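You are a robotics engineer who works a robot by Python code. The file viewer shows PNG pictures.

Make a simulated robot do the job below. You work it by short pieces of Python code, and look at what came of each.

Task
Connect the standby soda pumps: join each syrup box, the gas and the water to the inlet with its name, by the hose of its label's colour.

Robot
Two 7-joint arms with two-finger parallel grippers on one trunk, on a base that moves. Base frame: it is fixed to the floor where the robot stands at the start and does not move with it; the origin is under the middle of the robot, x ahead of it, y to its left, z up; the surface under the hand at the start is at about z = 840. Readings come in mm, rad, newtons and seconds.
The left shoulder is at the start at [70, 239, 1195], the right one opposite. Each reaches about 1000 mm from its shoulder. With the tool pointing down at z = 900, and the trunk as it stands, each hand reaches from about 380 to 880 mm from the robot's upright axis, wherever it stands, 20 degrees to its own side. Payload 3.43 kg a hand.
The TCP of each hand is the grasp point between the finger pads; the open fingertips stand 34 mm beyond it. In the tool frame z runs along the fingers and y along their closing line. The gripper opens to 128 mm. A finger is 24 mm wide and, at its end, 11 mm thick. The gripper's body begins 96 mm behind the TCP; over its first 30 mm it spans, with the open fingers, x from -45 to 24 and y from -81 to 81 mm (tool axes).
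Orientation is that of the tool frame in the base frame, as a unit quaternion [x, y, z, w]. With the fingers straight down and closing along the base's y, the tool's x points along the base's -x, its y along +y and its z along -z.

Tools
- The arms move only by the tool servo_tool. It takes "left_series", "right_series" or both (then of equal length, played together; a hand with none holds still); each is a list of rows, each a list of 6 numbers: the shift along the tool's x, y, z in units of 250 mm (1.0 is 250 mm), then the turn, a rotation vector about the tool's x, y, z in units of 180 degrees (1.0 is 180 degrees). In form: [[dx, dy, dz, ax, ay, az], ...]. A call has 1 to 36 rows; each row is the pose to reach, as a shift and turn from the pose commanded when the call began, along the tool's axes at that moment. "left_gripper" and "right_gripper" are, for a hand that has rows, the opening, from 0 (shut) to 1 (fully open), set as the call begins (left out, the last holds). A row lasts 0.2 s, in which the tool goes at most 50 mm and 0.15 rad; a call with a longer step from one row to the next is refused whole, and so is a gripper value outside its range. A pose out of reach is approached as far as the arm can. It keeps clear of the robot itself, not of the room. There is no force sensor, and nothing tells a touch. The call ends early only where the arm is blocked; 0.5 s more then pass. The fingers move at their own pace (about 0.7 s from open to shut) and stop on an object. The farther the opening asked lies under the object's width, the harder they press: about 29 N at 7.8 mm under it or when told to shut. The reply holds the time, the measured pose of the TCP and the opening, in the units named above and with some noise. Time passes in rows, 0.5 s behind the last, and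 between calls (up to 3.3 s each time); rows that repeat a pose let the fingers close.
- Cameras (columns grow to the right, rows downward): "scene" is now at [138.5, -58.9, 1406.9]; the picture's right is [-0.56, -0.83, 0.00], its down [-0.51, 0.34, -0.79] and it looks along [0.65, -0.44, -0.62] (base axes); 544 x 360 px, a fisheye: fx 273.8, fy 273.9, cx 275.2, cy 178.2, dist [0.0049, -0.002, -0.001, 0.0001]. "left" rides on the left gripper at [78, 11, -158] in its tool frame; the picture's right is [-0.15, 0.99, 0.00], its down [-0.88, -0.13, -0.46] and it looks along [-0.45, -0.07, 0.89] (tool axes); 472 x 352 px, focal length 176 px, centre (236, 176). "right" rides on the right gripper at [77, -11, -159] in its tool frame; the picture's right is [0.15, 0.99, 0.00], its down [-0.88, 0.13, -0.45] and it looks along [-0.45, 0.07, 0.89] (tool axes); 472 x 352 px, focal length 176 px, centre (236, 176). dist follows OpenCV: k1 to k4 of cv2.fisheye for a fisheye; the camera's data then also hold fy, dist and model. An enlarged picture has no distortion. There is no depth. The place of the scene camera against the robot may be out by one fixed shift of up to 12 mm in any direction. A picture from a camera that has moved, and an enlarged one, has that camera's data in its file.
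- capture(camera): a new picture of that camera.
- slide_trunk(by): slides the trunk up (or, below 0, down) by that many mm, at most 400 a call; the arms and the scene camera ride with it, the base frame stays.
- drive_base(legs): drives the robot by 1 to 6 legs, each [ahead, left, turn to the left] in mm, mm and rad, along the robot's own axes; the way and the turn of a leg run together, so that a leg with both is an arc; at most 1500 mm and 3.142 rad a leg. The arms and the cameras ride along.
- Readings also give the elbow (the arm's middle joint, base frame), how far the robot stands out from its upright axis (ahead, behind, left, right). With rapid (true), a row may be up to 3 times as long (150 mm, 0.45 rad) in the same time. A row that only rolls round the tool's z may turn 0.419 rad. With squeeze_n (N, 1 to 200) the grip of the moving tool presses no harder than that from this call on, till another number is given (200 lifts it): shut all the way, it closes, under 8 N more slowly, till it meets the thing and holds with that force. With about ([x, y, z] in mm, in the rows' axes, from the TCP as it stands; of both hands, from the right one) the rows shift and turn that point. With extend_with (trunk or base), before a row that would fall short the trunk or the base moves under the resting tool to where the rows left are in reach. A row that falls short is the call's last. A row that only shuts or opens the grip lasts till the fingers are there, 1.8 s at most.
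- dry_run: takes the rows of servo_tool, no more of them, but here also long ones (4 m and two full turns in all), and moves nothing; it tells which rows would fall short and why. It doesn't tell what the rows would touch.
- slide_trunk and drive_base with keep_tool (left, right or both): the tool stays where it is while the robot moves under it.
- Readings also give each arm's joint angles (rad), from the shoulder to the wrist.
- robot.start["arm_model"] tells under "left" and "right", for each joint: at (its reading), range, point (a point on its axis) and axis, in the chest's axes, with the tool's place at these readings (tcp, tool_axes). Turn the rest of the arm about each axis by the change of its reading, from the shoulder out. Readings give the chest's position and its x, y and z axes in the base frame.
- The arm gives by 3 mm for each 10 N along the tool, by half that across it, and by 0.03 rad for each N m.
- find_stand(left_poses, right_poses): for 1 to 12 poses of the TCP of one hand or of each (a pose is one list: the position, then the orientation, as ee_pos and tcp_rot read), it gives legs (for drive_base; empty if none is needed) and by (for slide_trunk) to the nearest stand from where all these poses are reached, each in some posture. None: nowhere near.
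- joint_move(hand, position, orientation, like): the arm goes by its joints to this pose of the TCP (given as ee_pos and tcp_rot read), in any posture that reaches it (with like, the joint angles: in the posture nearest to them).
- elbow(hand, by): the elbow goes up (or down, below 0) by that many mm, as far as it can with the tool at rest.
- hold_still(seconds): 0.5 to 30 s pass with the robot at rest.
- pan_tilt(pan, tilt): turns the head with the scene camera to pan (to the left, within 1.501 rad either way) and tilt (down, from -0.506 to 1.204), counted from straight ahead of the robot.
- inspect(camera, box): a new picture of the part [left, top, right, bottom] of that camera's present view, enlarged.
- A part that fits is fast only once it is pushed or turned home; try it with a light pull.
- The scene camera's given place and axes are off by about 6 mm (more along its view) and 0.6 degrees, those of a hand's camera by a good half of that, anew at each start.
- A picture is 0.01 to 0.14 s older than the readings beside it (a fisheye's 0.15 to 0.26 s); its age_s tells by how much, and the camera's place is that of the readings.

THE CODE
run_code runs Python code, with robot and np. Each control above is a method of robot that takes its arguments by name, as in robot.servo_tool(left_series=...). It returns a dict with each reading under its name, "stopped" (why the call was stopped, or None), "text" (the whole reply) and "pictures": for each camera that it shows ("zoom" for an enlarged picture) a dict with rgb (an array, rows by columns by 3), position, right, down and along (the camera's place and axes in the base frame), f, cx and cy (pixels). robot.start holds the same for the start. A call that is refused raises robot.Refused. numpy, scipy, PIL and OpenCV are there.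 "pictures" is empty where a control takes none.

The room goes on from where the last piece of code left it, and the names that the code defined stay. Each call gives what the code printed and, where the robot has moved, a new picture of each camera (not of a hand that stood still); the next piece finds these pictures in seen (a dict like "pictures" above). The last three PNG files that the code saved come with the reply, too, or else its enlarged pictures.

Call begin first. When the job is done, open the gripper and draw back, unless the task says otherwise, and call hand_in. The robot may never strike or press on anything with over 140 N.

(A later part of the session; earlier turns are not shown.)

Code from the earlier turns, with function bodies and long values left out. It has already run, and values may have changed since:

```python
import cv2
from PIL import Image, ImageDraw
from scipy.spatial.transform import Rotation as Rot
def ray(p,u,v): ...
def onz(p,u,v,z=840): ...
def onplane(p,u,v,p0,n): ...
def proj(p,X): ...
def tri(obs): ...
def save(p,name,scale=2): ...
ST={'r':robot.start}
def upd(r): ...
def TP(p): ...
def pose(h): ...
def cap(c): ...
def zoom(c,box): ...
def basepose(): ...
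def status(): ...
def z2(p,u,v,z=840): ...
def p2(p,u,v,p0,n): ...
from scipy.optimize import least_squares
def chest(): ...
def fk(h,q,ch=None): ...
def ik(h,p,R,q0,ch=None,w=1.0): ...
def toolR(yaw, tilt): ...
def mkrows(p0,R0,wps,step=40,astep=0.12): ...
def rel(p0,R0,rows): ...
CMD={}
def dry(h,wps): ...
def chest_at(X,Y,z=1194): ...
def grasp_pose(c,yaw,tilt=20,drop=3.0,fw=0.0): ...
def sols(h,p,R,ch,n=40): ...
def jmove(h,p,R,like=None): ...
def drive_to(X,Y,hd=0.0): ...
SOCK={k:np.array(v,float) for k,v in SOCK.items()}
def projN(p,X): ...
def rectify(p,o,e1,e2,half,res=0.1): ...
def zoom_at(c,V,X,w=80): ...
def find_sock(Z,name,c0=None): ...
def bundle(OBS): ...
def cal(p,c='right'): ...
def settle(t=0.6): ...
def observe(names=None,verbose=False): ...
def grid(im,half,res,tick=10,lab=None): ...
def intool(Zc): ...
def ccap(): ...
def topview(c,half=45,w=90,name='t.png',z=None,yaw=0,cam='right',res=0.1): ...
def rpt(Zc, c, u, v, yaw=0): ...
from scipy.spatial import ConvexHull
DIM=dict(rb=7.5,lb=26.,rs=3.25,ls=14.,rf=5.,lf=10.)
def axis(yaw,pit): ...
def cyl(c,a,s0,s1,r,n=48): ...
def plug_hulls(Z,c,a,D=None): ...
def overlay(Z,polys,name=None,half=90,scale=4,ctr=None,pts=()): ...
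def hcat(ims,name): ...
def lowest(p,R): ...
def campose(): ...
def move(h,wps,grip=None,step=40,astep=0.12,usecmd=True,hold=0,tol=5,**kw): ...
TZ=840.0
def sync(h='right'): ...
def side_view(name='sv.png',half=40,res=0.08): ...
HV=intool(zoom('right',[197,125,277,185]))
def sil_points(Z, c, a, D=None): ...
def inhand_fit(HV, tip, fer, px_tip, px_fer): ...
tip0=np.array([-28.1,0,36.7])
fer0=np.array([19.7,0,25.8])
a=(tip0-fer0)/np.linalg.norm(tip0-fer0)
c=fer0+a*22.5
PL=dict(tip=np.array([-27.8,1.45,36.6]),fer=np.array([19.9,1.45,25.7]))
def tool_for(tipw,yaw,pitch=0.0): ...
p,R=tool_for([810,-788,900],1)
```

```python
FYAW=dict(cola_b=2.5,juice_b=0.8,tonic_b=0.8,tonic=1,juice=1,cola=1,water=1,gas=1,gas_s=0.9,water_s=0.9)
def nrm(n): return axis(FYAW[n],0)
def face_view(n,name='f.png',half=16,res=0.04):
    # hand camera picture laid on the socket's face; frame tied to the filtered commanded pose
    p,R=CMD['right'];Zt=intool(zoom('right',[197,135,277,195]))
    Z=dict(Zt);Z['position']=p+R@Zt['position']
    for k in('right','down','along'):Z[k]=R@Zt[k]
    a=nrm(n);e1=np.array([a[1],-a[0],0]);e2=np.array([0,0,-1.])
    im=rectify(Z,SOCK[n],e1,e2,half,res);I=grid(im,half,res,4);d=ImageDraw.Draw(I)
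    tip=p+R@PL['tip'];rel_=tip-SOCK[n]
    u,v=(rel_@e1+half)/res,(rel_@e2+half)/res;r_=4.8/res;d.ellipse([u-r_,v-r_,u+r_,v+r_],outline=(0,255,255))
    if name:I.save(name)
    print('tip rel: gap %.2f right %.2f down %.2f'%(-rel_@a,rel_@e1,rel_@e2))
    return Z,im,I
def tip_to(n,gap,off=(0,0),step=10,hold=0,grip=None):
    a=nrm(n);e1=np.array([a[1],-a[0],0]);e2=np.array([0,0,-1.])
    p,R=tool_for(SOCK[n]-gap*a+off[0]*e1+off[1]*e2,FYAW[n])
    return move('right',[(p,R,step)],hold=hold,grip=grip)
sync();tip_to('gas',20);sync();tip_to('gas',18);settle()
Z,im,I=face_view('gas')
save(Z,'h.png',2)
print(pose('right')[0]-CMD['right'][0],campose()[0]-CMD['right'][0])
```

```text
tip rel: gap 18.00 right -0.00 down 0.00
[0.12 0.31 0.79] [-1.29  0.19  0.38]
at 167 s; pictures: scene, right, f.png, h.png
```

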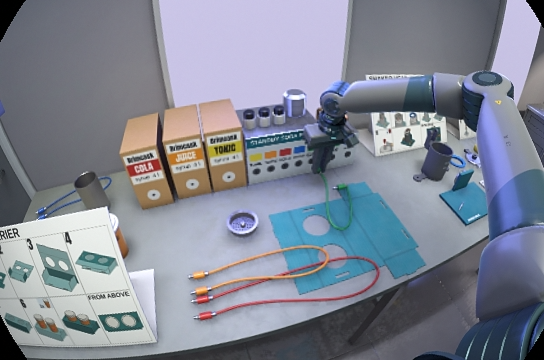

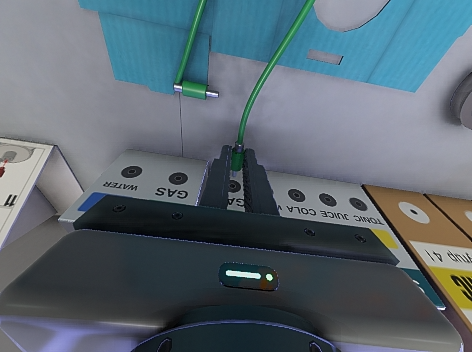

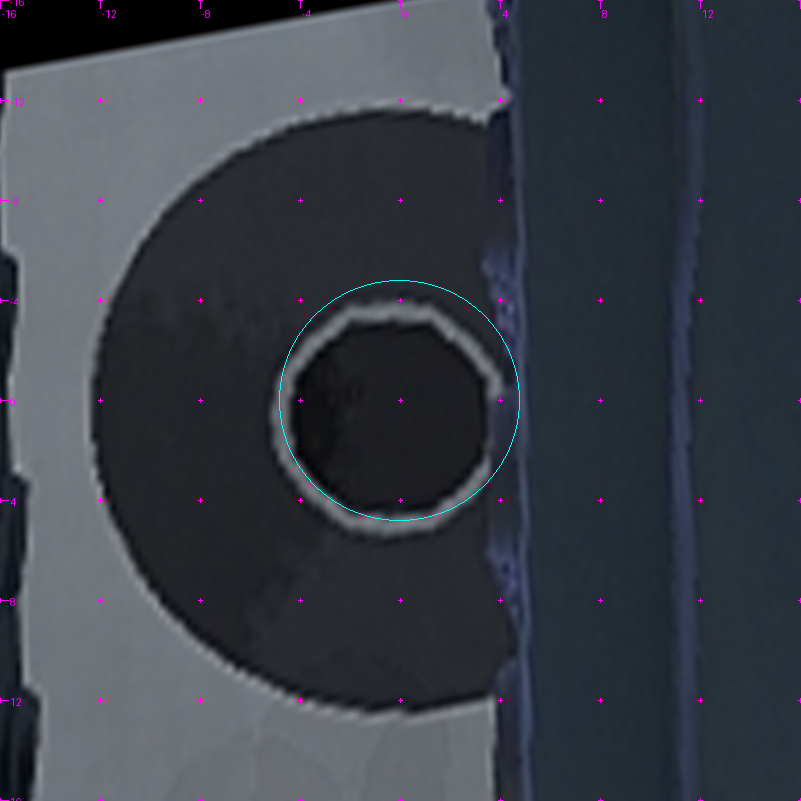

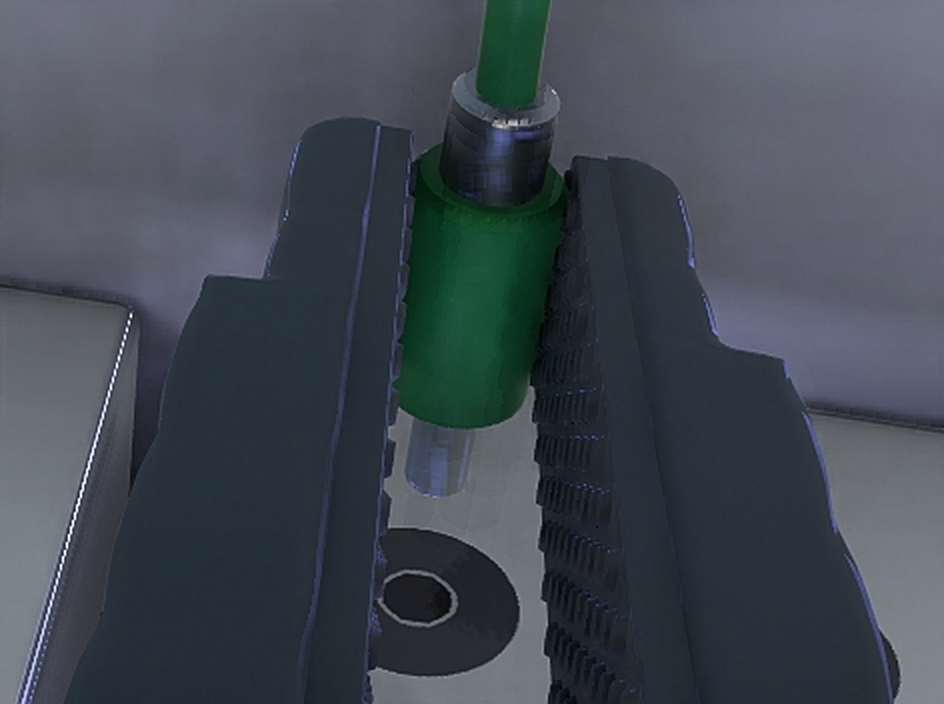

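```python
off=(-0.4,0.6)
def dev():
    p=CMD['right'][0];return (pose('right')[0]+campose()[0])/2-p
def hv(name,box=(207,140,267,185)): 
    Z=zoom('right',box);save(Z,name,1.5);return Z
tip_to('gas',2,off,step=4);settle();print(dev());hv('h0.png')
tip_to('gas',-4,off,step=2);settle();print(dev());hv('h1.png')
```

```text
[-0.43  0.44  0.47]
[-0.97 -0.18  2.87]
at 171 s; pictures: scene, right, h0.png, h1.png
```

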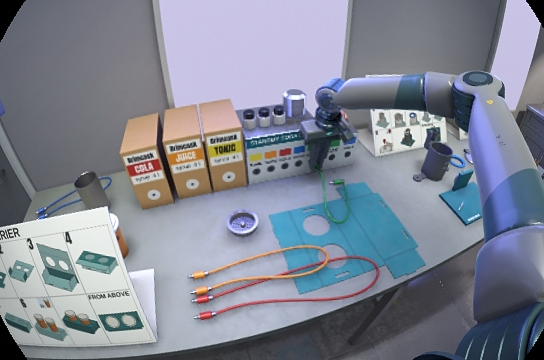

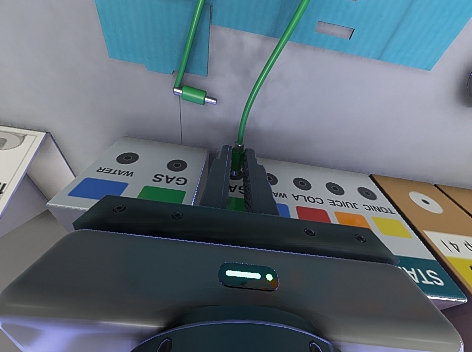

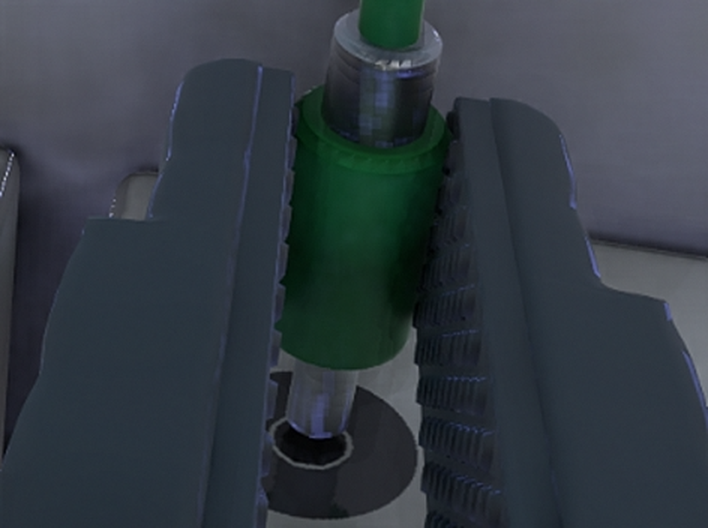

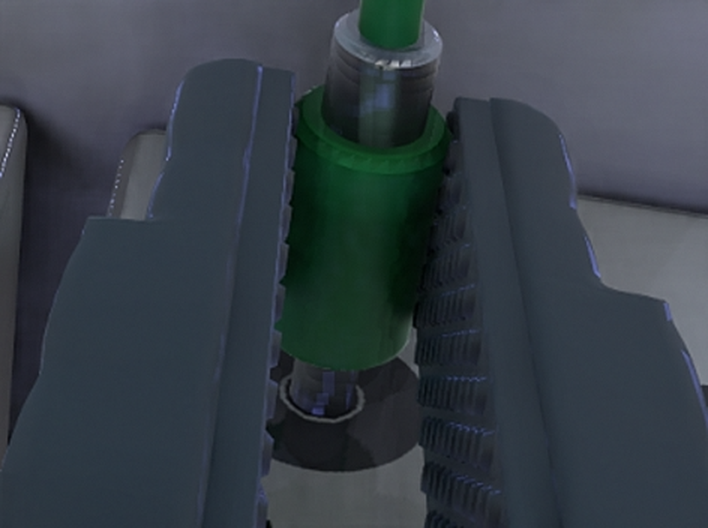

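```python
def devs():
    p=CMD['right'][0];return pose('right')[0]-p,campose()[0]-p,ST['r']['chest position'][2]
settle(1);print(devs())
for g in(-7,-10):
    tip_to('gas',g,off,step=1.5);settle();print(g,devs());hv('h%d.png'%(-g))
```

```text
(array([-1.22, -0.01,  2.49]), array([-0.87, -0.36,  3.06]), 1191.2)
-7 (array([-1.32,  0.24,  1.99]), array([-1.93, -0.82,  2.22]), 1191.2)
-10 (array([-2.75, -1.42,  1.49]), array([-3.42, -0.47,  2.02]), 1191.2)
at 175 s; pictures: scene, right, h7.png, h10.png
```

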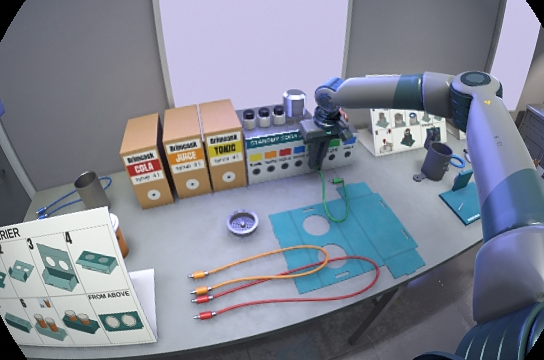

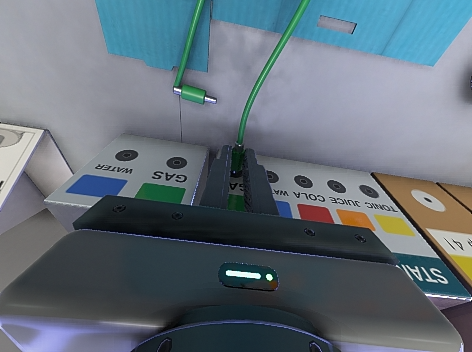

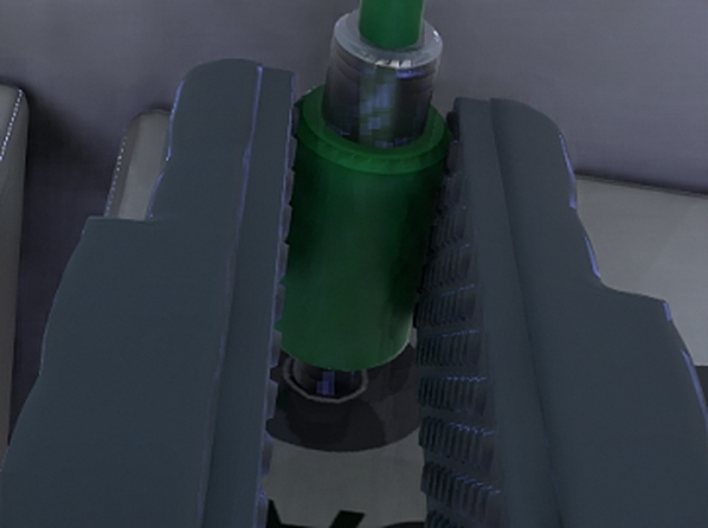

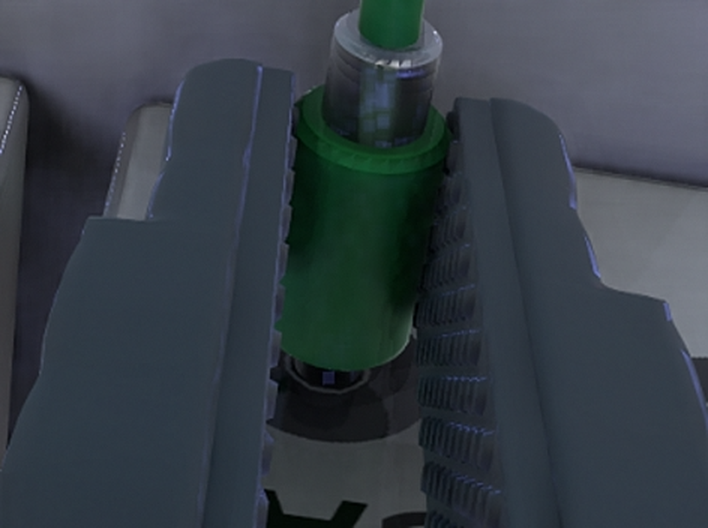

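```python
off=(-0.2,-0.7)
ims=[]
for g in(-12,-14,-16):
    tip_to('gas',g,off,step=1.0);settle();print(g,devs(),ST['r']['right_gripper_width']);hv('h%d.png'%(-g))
```

```text
-12 (array([-3.21, -0.32,  0.49]), array([-4.16, -0.17,  0.61]), 1190.5) 14.6
-14 (array([-4.63,  0.28,  0.29]), array([-5.4 ,  0.1 ,  1.47]), 1190.5) 14.6
-16 (array([-3.87, -1.73,  1.39]), array([-3.19, -0.76,  1.11]), 1190.5) 14.6
at 180 s; pictures: scene, right, h12.png, h14.png, h16.png
```

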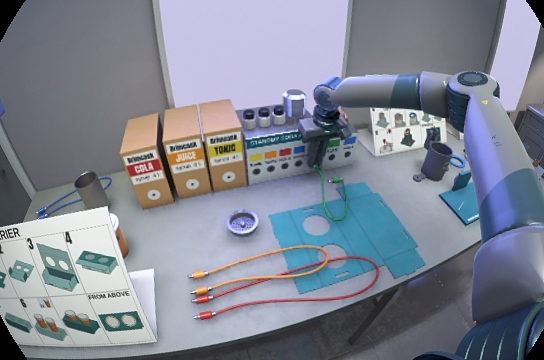

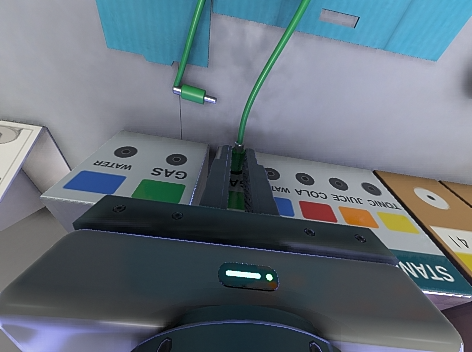

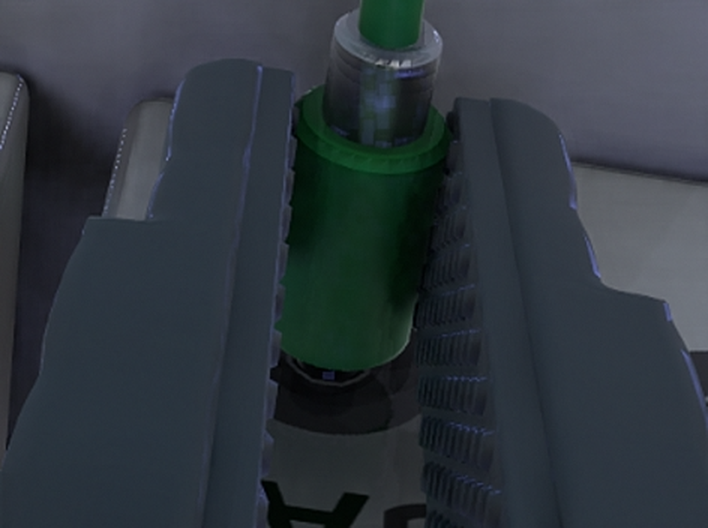

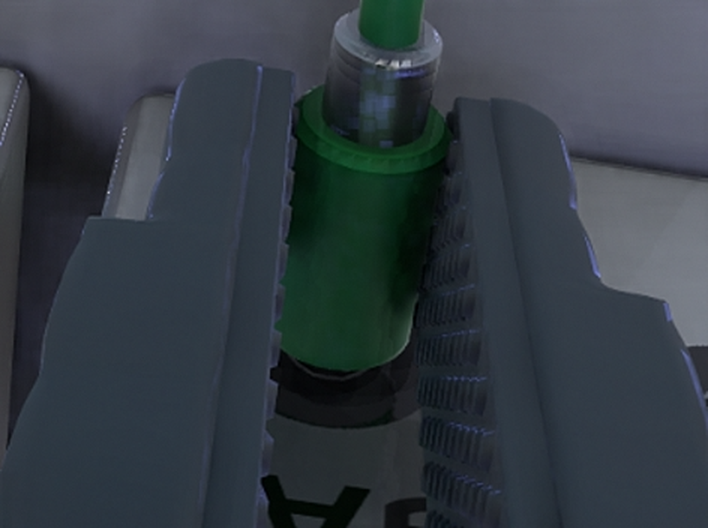

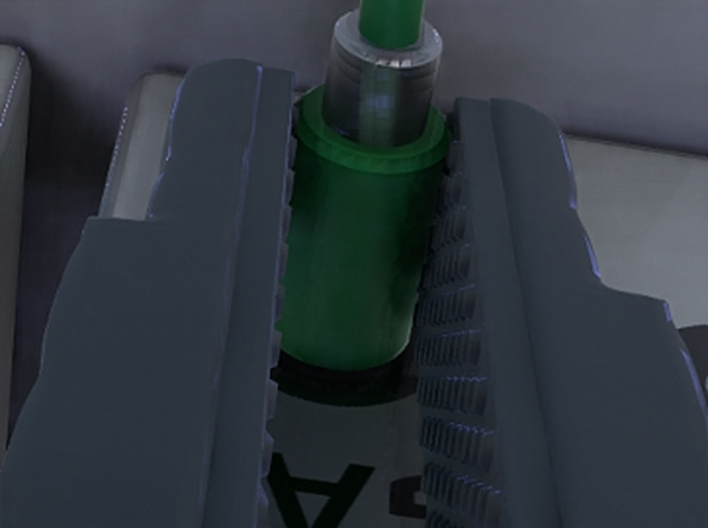

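```python
ims=[]
for g in(-18,-13,-11,-13):
    tip_to('gas',g,off,step=1.0);settle();print(g,devs(),ST['r']['right_gripper_width']);ims.append(Image.fromarray(zoom('right',[207,140,267,185])['rgb']))
hcat(ims,'o.png')
```

```text
OFF by [-4.88 -0.13  1.69] 0.8
-18 (array([-4.88, -0.13,  1.59]), array([-5.63, -0.45,  1.12]), 1190.5) 14.6
-13 (array([-0.2 , -0.  ,  1.29]), array([ 0.5 , -0.25,  0.76]), 1189.9) 14.6
-11 (array([ 1.89, -0.87,  0.19]), array([2.17, 0.31, 0.41]), 1189.4) 14.6
-13 (array([-0.01, -0.88,  0.29]), array([-0.85,  0.64,  0.91]), 1189.7) 14.6
at 186 s; pictures: scene, o.png
```

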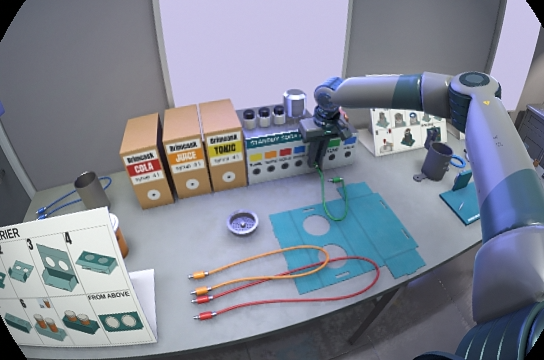

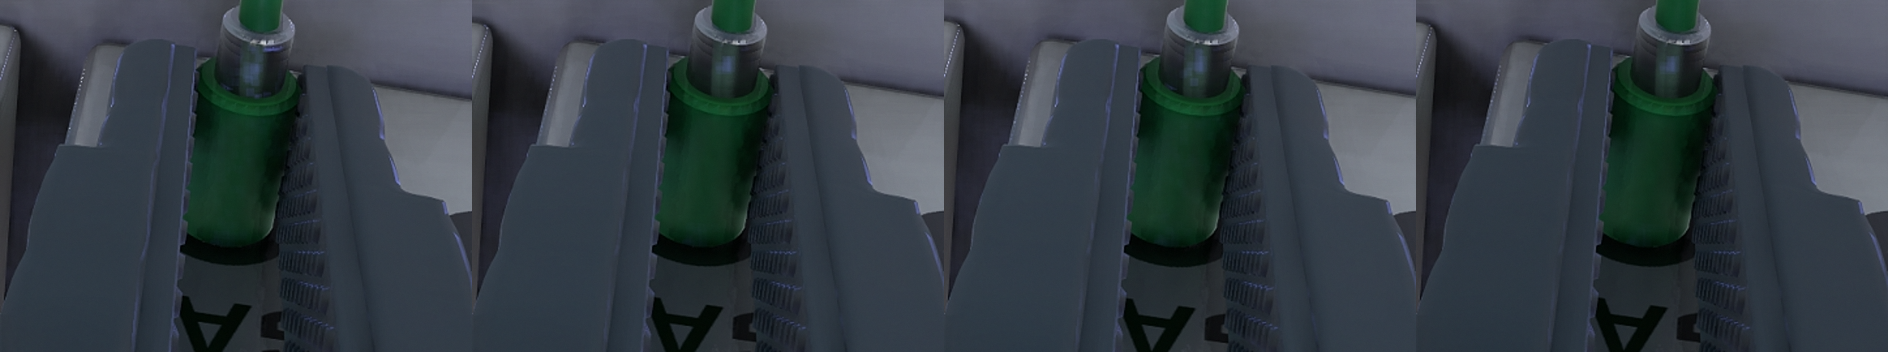

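```python
def release(w=27,up=70):
    p,R=CMD['right']
    move('right',[(p,R)],grip=w,hold=3)
    move('right',[(p+[-4,0,25],R,6),(p+[-40,0,up],R,15)])
release();sync()
V=ccap()
Z=cal(zoom_at('right',V,SOCK['gas']+[-15,0,0],80));save(Z,'h0.png',2)
Vs=cap('scene');Zs=zoom_at('scene',Vs,[790,-820,860],90);save(Zs,'s1.png',2)
status()
```

```text
left [ 645.02  -42.63 1331.4 ] x [-1.0, 0.003, -0.0] z [0.0, -0.002, -1.0] w 127.9 q [2.477, 0.826, -1.986, 1.375, -1.04, 1.955, -2.623] elb [ 359.26   88.1  1426.1 ]
right [ 800.79 -790.28  992.4 ] x [-0.974, -0.022, -0.226] z [0.226, 0.002, -0.974] w 26.5 q [1.958, 0.787, -2.107, 1.56, 1.698, -1.15, 0.696] elb [ 466.47 -970.62 1296.4 ]
base [88.293, -449.963, 0.006] chest z 1189.2 t 189.6
at 190 s; pictures: scene, right, h0.png, s1.png
```

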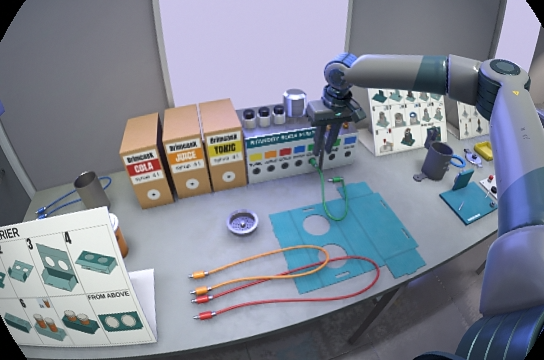

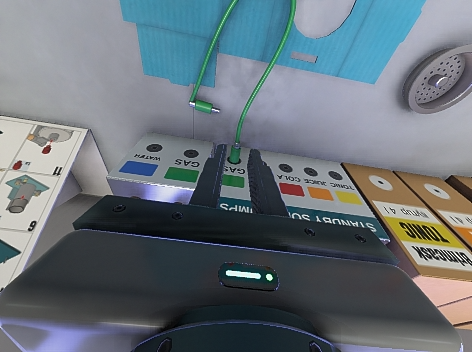

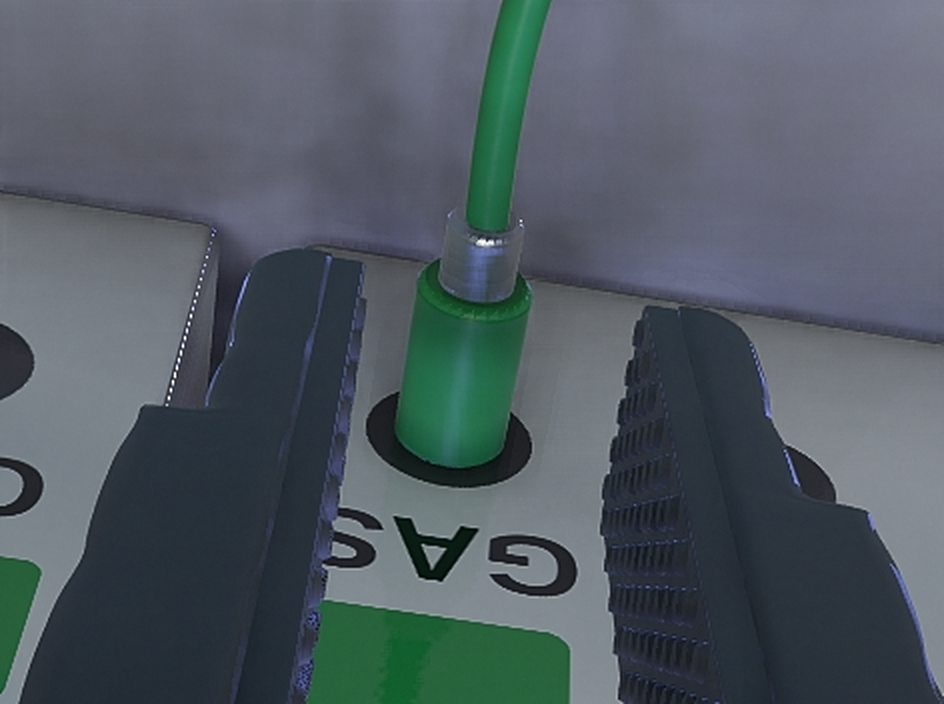

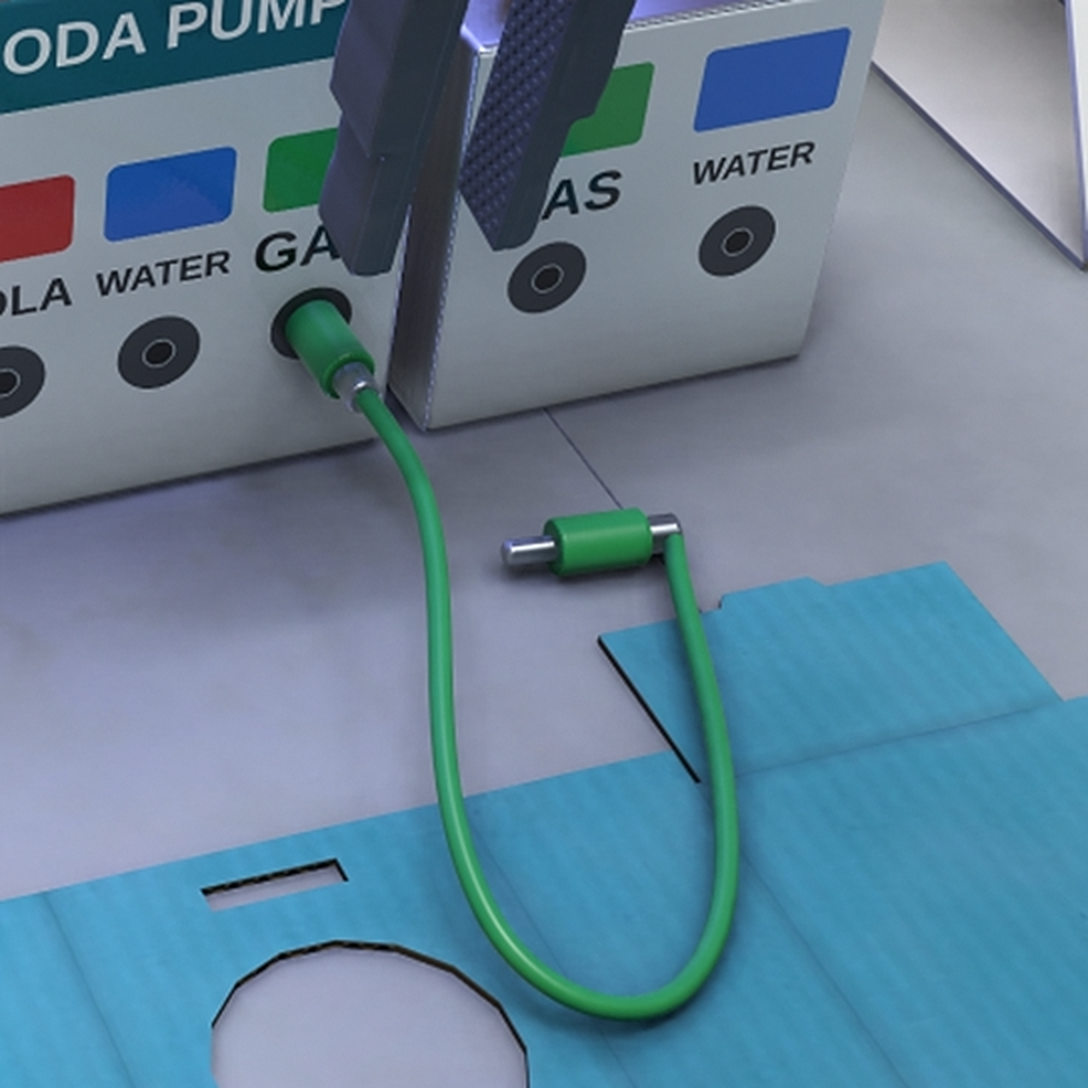

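```python
DIM.update(rb=7.9,lb=25.,rs=3.2,ls=13.5,rf=5.3,lf=10.3)
HUE=dict(green=(55,85),blue=(100,120),yellow=(22,36),orange=(8,22),red=(168,186))
def cmask(Z,col,smin=110):
    hsv=cv2.cvtColor(np.asarray(Z['rgb']).astype(np.uint8),cv2.COLOR_RGB2HSV).astype(int)
    lo,hi=HUE[col];H=hsv[...,0];H=np.where(H<hi-180,H+180,H)
    return ((H>=lo)&(H<=hi)&(hsv[...,1]>smin)&(hsv[...,2]>25)).astype(np.uint8)
def barrel_contour(Z,col,c,smin=90):
    m=cmask(Z,col,smin);px=Z['f']/((np.array(c)-Z['position'])@Z['along'])
    m=cv2.morphologyEx(m,cv2.MORPH_CLOSE,cv2.getStructuringElement(cv2.MORPH_ELLIPSE,(int(2.5*px)|1,)*2))
    k=int(8.5*px)|1
    mo=cv2.morphologyEx(m,cv2.MORPH_OPEN,cv2.getStructuringElement(cv2.MORPH_ELLIPSE,(k,k)))
    n,lab,st,ce=cv2.connectedComponentsWithStats(mo)
    uv=projN(Z,np.array(c));i=1+np.argmin(np.linalg.norm(ce[1:]-uv,axis=1))
    mm=(cv2.dilate((lab==i).astype(np.uint8),np.ones((int(2*px)|1,)*2))*m)
    cs,_=cv2.findContours(mm,cv2.RETR_EXTERNAL,cv2.CHAIN_APPROX_NONE);P=max(cs,key=len)[:,0]+.5
    H=P[ConvexHull(P).vertices];out=[]
    for a_,b_ in zip(H,np.roll(H,-1,0)):
        n_=max(1,int(np.linalg.norm(b_-a_)/2));out+=[a_+(b_-a_)*j/n_ for j in range(n_)]
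    return np.array(out),px
def fit_plug(Zs,col,c,yaw,pit=5,name='o.png',z0=TZ):
    Cs=[barrel_contour(Z,col,c) for Z in Zs]
    def f(x):
        c=x[:3];a=axis(x[3],x[4]);res=[]
        for Z,(P,px) in zip(Zs,Cs):
            h=DIM['lb']/2;X=np.r_[cyl(c,a,-h+.9,h-.9,DIM['rb']),cyl(c,a,-h,h,DIM['rb']-.9)]
            E=ConvexHull(projN(Z,X)).equations
            res.append((np.max(P@E[:,:2].T+E[:,2],1)+.5)/px/np.sqrt(len(P)/25))
        zc=z0+DIM['rb']*np.cos(np.radians(x[4]))+DIM['lb']/2*abs(np.sin(np.radians(x[4])))
        return np.r_[np.concatenate(res),(x[2]-zc)*0.7,(x[4]-pit)*0.02]
    s_=least_squares(f,np.r_[c,yaw,pit],loss='soft_l1',f_scale=0.6,diff_step=1e-5,x_scale=[1,1,1,3,3]);x=s_.x
    ims=[]
    for Z,(P,px) in zip(Zs,Cs):
        hf=int(px*32);I=overlay(Z,plug_hulls(Z,x[:3],axis(x[3],x[4])),half=hf,scale=3);ims.append(I.resize((520,520)))
    hcat(ims,name);print('plug',x,'rms',np.sqrt(np.mean(s_.fun**2)).round(2));return x
def look(c,w=80):
    V=ccap();return cal(zoom_at('right',V,np.array(c,float),w))
V=ccap();c=onz(V,203,107,848);print(c)
Za=look(c)
p,R=grasp_pose(c,62,22);move('right',[(p+[-15,0,85],R,20)],grip=34);sync()
Zb=look(c)
x=fit_plug([Za,Zb],'green',c,80)
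```

```text
[ 798.61 -850.52  848.  ]
plug [ 797.32 -848.97  850.44   84.68    0.45] rms 0.34
at 193 s; pictures: scene, right, o.png
```

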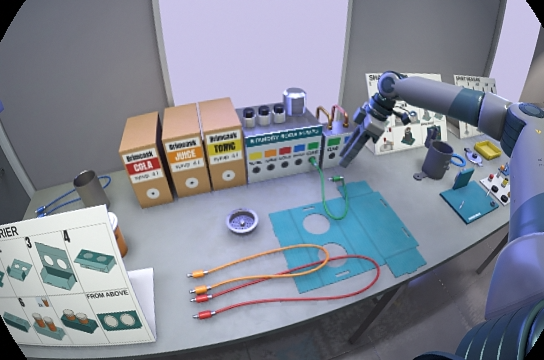

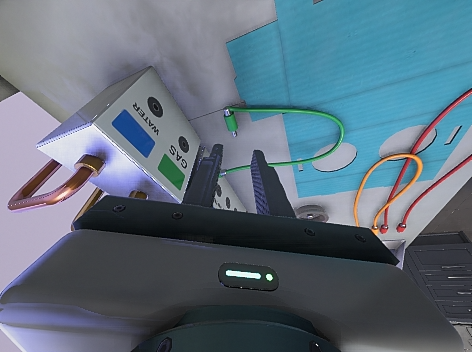

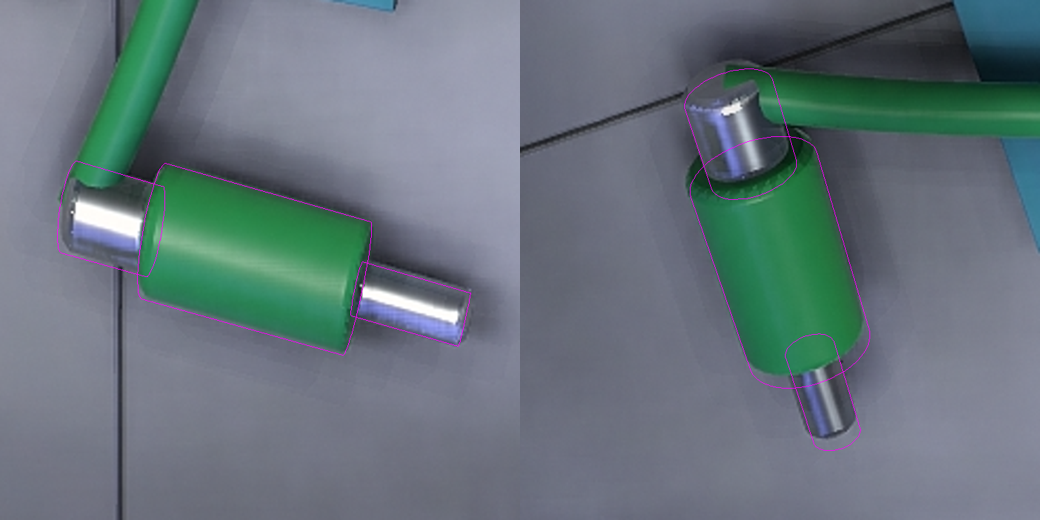

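```python
print([onz(V,*uv,841).round(0) for uv in [(215,86),(190,84),(165,81),(143,74)]])
cg=np.array([797.8,-849,848.])
p,R=grasp_pose(cg,68,20,drop=2.6,fw=-1.0)
print(lowest(p,R))
move('right',[(p+[0,0,30],R,10)],grip=30);sync()
move('right',[(p+[0,0,18],R,10)]);settle()
Z,im=topview(cg,35,80,'t.png',yaw=68)
Vs=cap('scene');Zs=zoom_at('scene',Vs,[830,-850,930],110);save(Zs,'s1.png',2)
```

```text
[array([ 766., -835.,  841.]), array([ 770., -873.,  841.]), array([ 773., -911.,  841.]), array([ 769., -942.,  841.])]
841.295758280092
at 197 s; pictures: scene, right, t.png, s1.png
```

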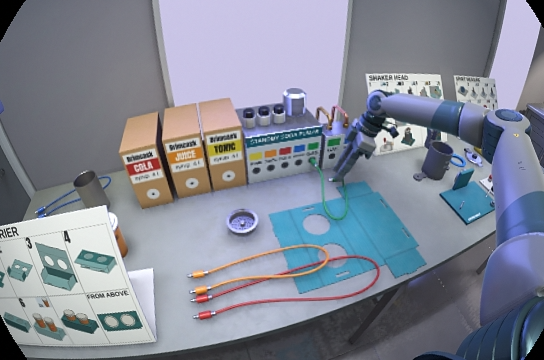

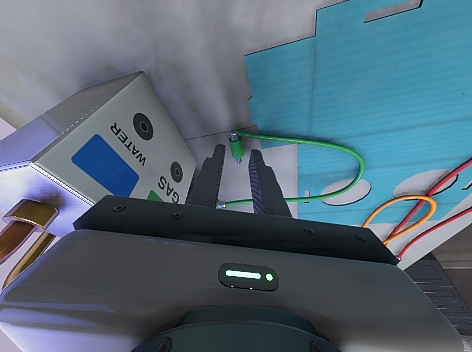

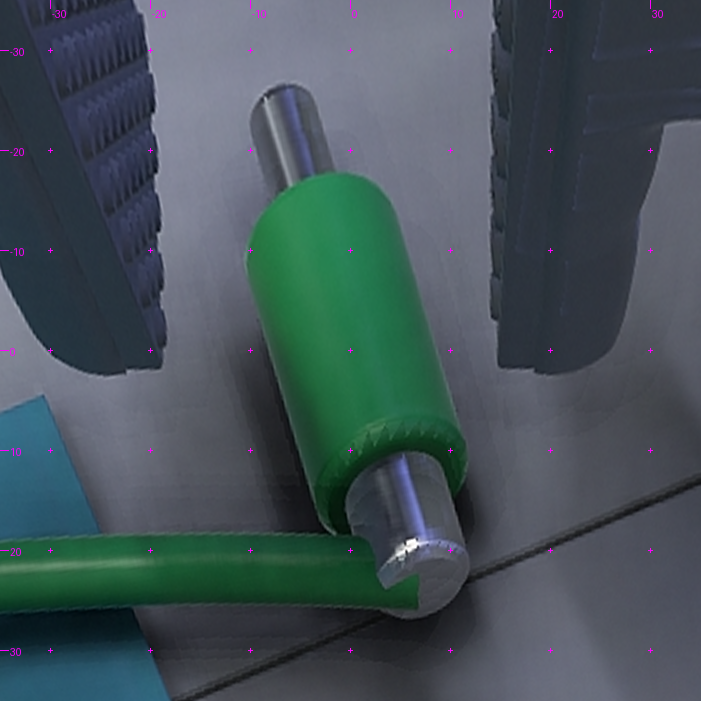

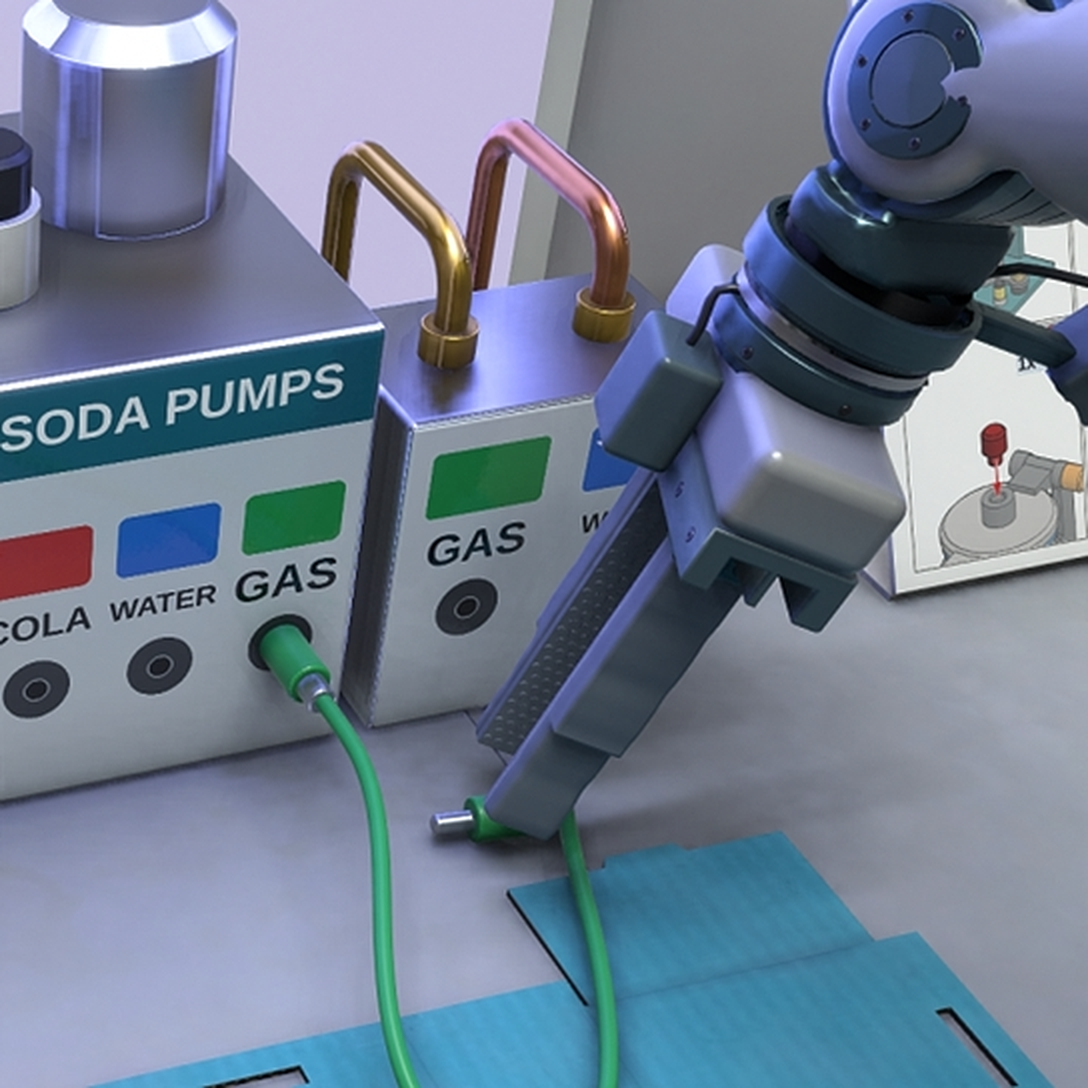

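```python
YOFF=1.45
def grasp_pose(c,yaw,tilt=20,drop=3.0,fw=0.0):
    R=toolR(yaw,tilt); a=axis(yaw,0)
    tip=np.array(c,float)+[0,0,-drop]+fw*a
    return tip-34*R[:,2]-YOFF*R[:,1],R
def grab(p,R,lift=40):
    move('right',[(p,R,5)],hold=1);print('dev',dev())
    move('right',[(p,R)],grip=0,hold=4)
    move('right',[(p+[0,0,lift],R,8)]);settle();print('width',ST['r']['right_gripper_width'])
    save(zoom('right',[197,125,277,185]),'h1.png',2)
p,R=grasp_pose(cg,69,20,drop=2.6,fw=-0.5)
grab(p,R,30)
```

```text
dev [0.6  1.47 1.24]
width 14.7
at 201 s; pictures: scene, right, h1.png
```

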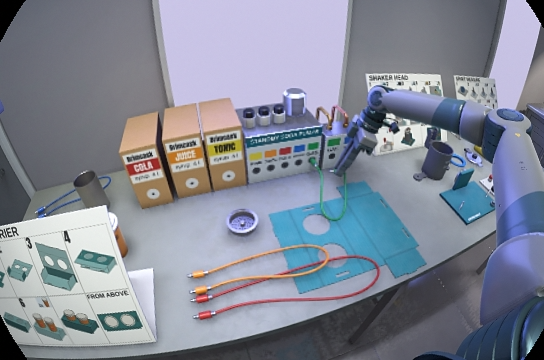

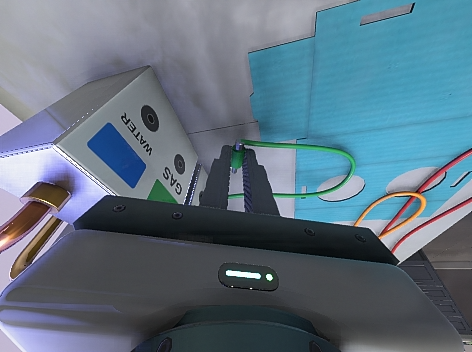

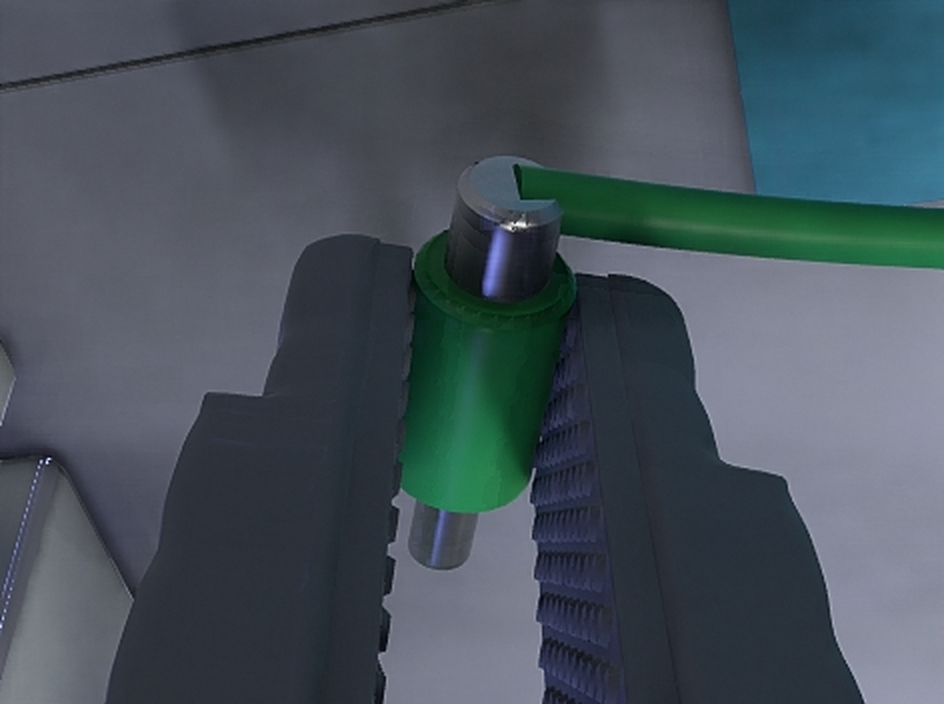

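```python
def side_pose(c,tilt=20,frac=1.0):
    o=cap('scene')['position'];d=o-np.array(c,float);yaw=np.degrees(np.arctan2(d[1],d[0]))-90
    el=np.arctan2(d[2],np.hypot(d[0],d[1]))*frac
    R=Rot.from_rotvec(axis(yaw,0)*el).as_matrix()@toolR(yaw,tilt)
    return np.array(c,float)-R@[0,0,30.],R
p,R=side_pose([690,-760,1080]);print(p,R.round(2))
pc,Rc=CMD['right']
wp=[(pc+[-40,10,60],Rc,15),(p,R,15)]
print(dry('right',wp))
move('right',wp,astep=0.08)
SV,I=side_view();print(SV['position']);status()
```

```text
[ 696.73 -776.31 1104.26] [[-0.65 -0.73 -0.22]
 [-0.7   0.46  0.54]
 [-0.29  0.51 -0.81]]
every row is in reach
[ -4.1  617.63  30.54]
left [ 644.19  -42.09 1331.4 ] x [-1.0, 0.003, -0.0] z [0.0, -0.002, -1.0] w 127.9 q [2.477, 0.822, -1.983, 1.368, -1.04, 1.958, -2.625] elb [ 362.15   83.09 1427.6 ]
right [ 694.51 -777.19 1103.  ] x [-0.644, -0.705, -0.299] z [-0.224, 0.547, -0.807] w 14.7 q [1.946, 0.941, -1.883, 1.395, 2.414, -1.574, -0.483] elb [  424.3  -1018.84  1280.  ]
base [88.293, -449.963, 0.006] chest z 1186.9 t 206.0
at 206 s; pictures: scene, right, sv.png
```

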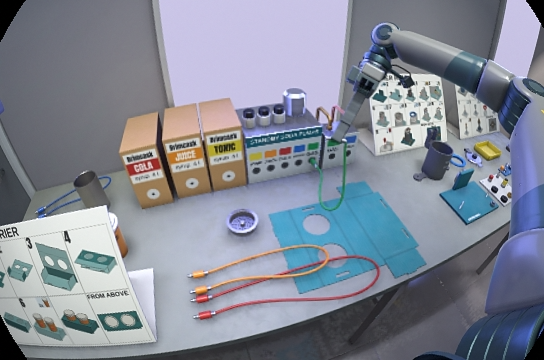

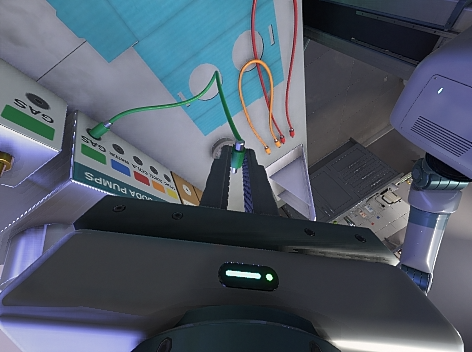

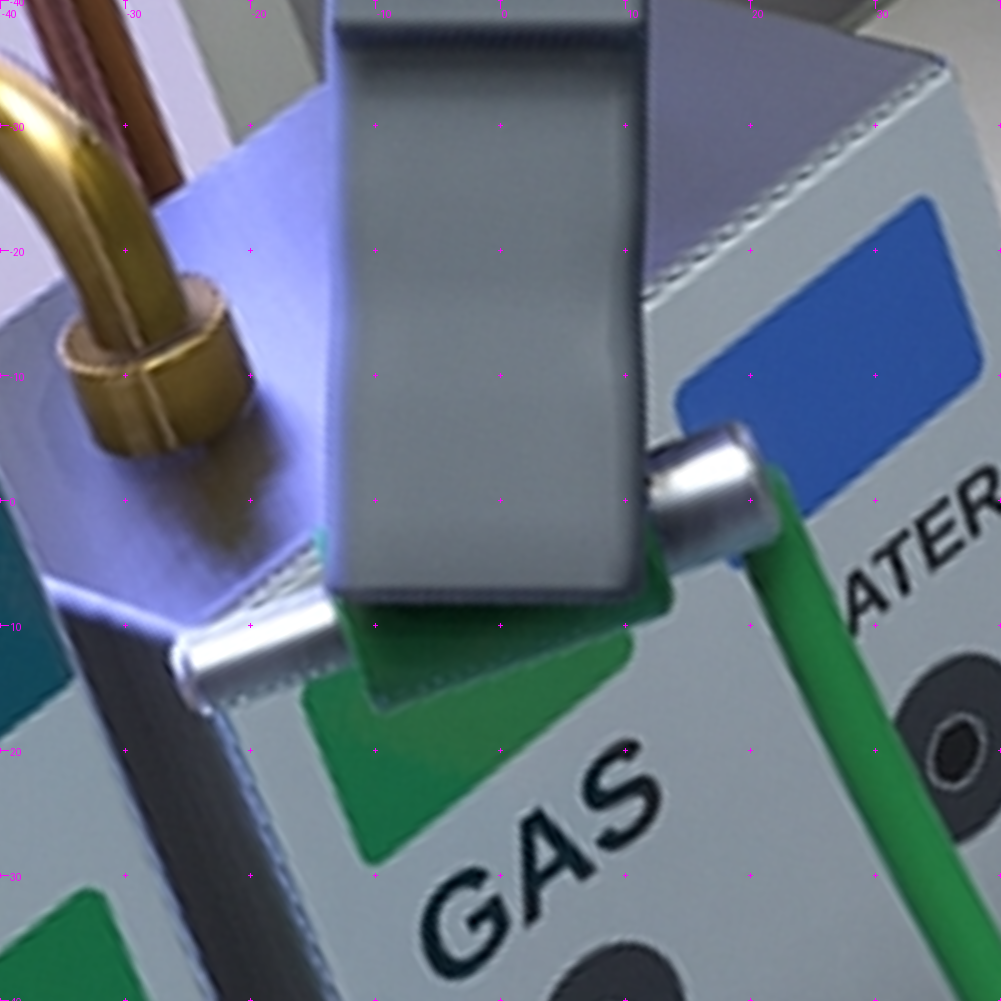

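```python
def set_plug(tip,fer,fx,fz,y=YOFF):
    # picks in the side view; fx = finger's middle, fz = finger's end there
    PL['tip']=np.array([tip[0]-fx,y,tip[1]-fz+34.1]);PL['fer']=np.array([fer[0]-fx,y,fer[1]-fz+34.1])
    a=PL['tip']-PL['fer'];L=np.linalg.norm(a);a/=L;print('len',L,'tilt',np.degrees(np.arctan2(a[2],-a[0])),PL)
    face=(PL['tip']-13.5*a)@a;print('face ahead of finger corner',face-np.array([-12,y,34])@a)
def show_inhand(name='o.png'):
    HV=intool(zoom('right',[202,130,272,182]));a=PL['tip']-PL['fer'];a/=np.linalg.norm(a);c=PL['tip']-a*26
    h=DIM['lb']/2;polys=[]
    for s0,s1,r,ch in ((-h,h,DIM['rb'],.9),(h,h+DIM['ls'],DIM['rs'],.8),(-h-DIM['lf'],-h,DIM['rf'],.8)):
        uv=projN(HV,np.r_[cyl(c,a,s0+ch,s1-ch,r),cyl(c,a,s0,s1,r-ch)]);polys.append(uv[ConvexHull(uv).vertices])
    return overlay(HV,polys,name,half=140,scale=3)
set_plug((-25,14),(21,-1.6),-1.15,8.3)
p,R=tool_for([770,-850,960],1)
move('right',[(p,R,15)],astep=0.08);tip_to('gas_s',40);sync();tip_to('gas_s',18);sync();tip_to('gas_s',17);settle()
show_inhand()
Z,im,I=face_view('gas_s');print(dev())
```

```text
len 48.573243663564405 tilt 18.733361642916886 {'tip': array([-23.85,   1.45,  39.8 ]), 'fer': array([22.15,  1.45, 24.2 ])}
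face ahead of finger corner -0.4150183915603094
tip rel: gap 17.00 right 0.00 down 0.00
[ 0.97 -0.75 -0.74]
at 215 s; pictures: scene, right, o.png, f.png
```

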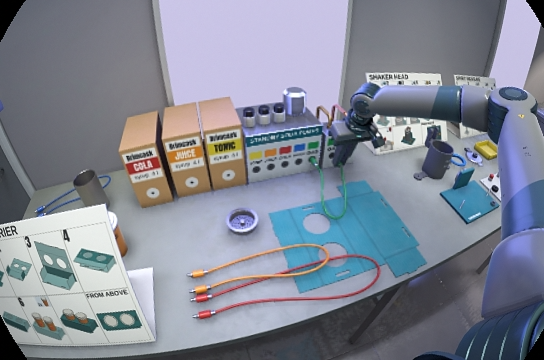

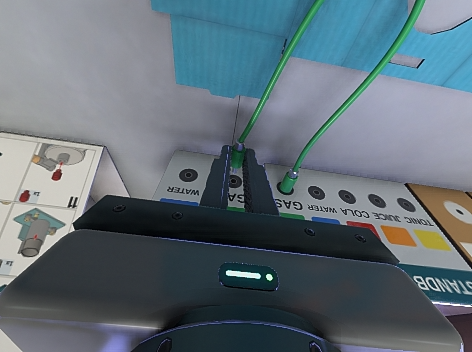

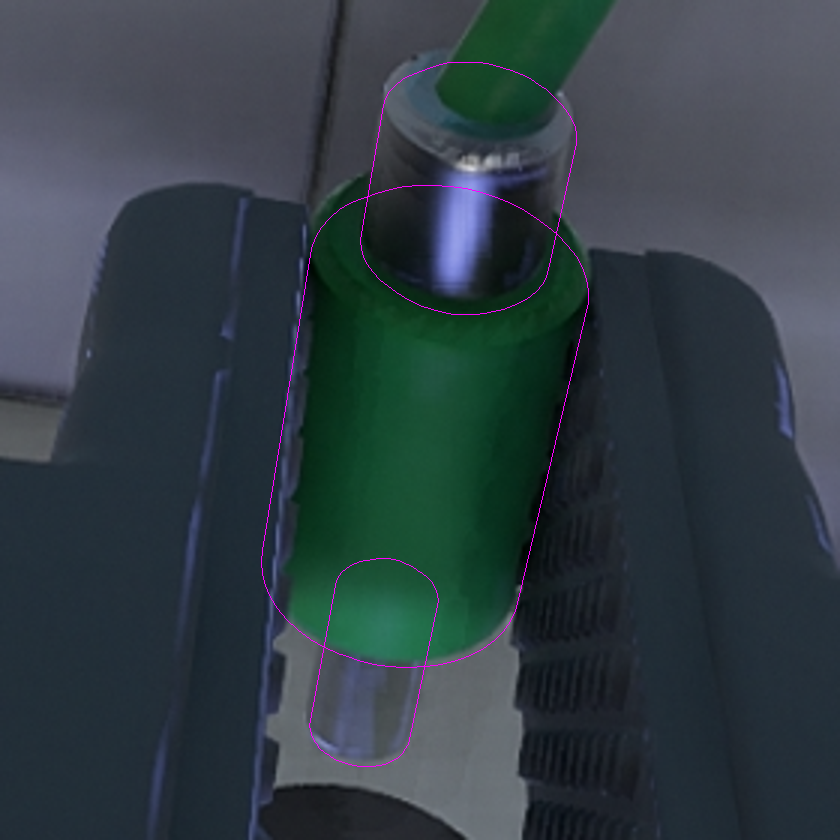

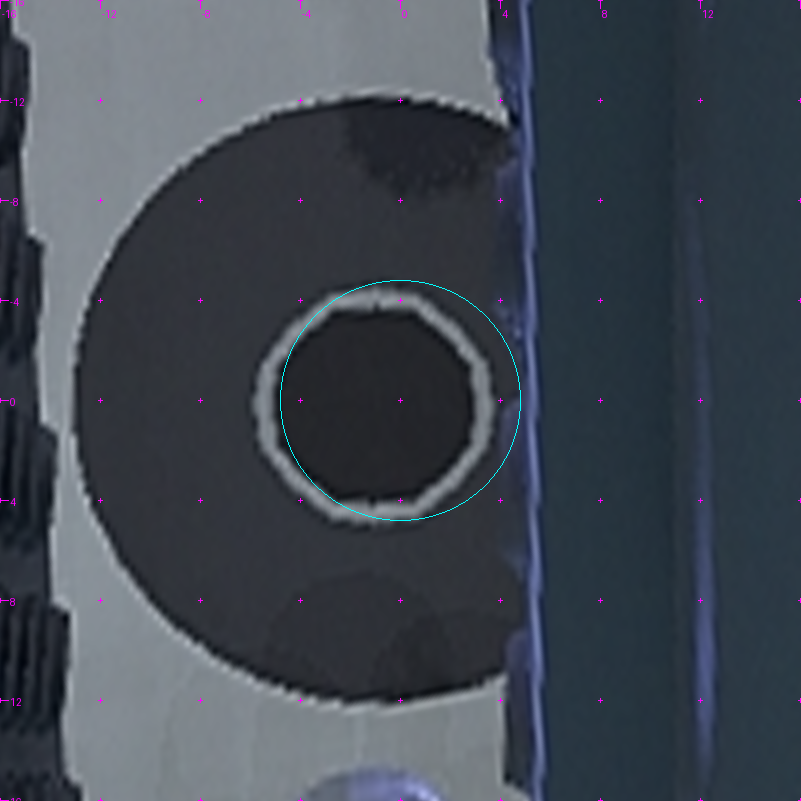

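```python
def steps(n,gs,off,step=1.5,name='o.png'):
    ims=[]
    for g in gs:
        tip_to(n,g,off,step=step if g<1 else 4);settle(0.5);d=dev()
        print(g,'dev',d,'depth %.1f'%(-g+d[0]),ST['r']['right_gripper_width']);ims.append(Image.fromarray(zoom('right',[207,140,267,185])['rgb']).crop((60,0,380,352)))
    hcat(ims,name)
off=(-1.1,-0.7)
steps('gas_s',[2,-2,-5],off)
```

```text
2 dev [1.16 0.25 0.14] depth -0.8 14.6
-2 dev [ 0.94 -0.84  0.33] depth 2.9 14.6
-5 dev [-0.24 -1.02  0.64] depth 4.8 14.6
at 220 s; pictures: scene, right, o.png
```

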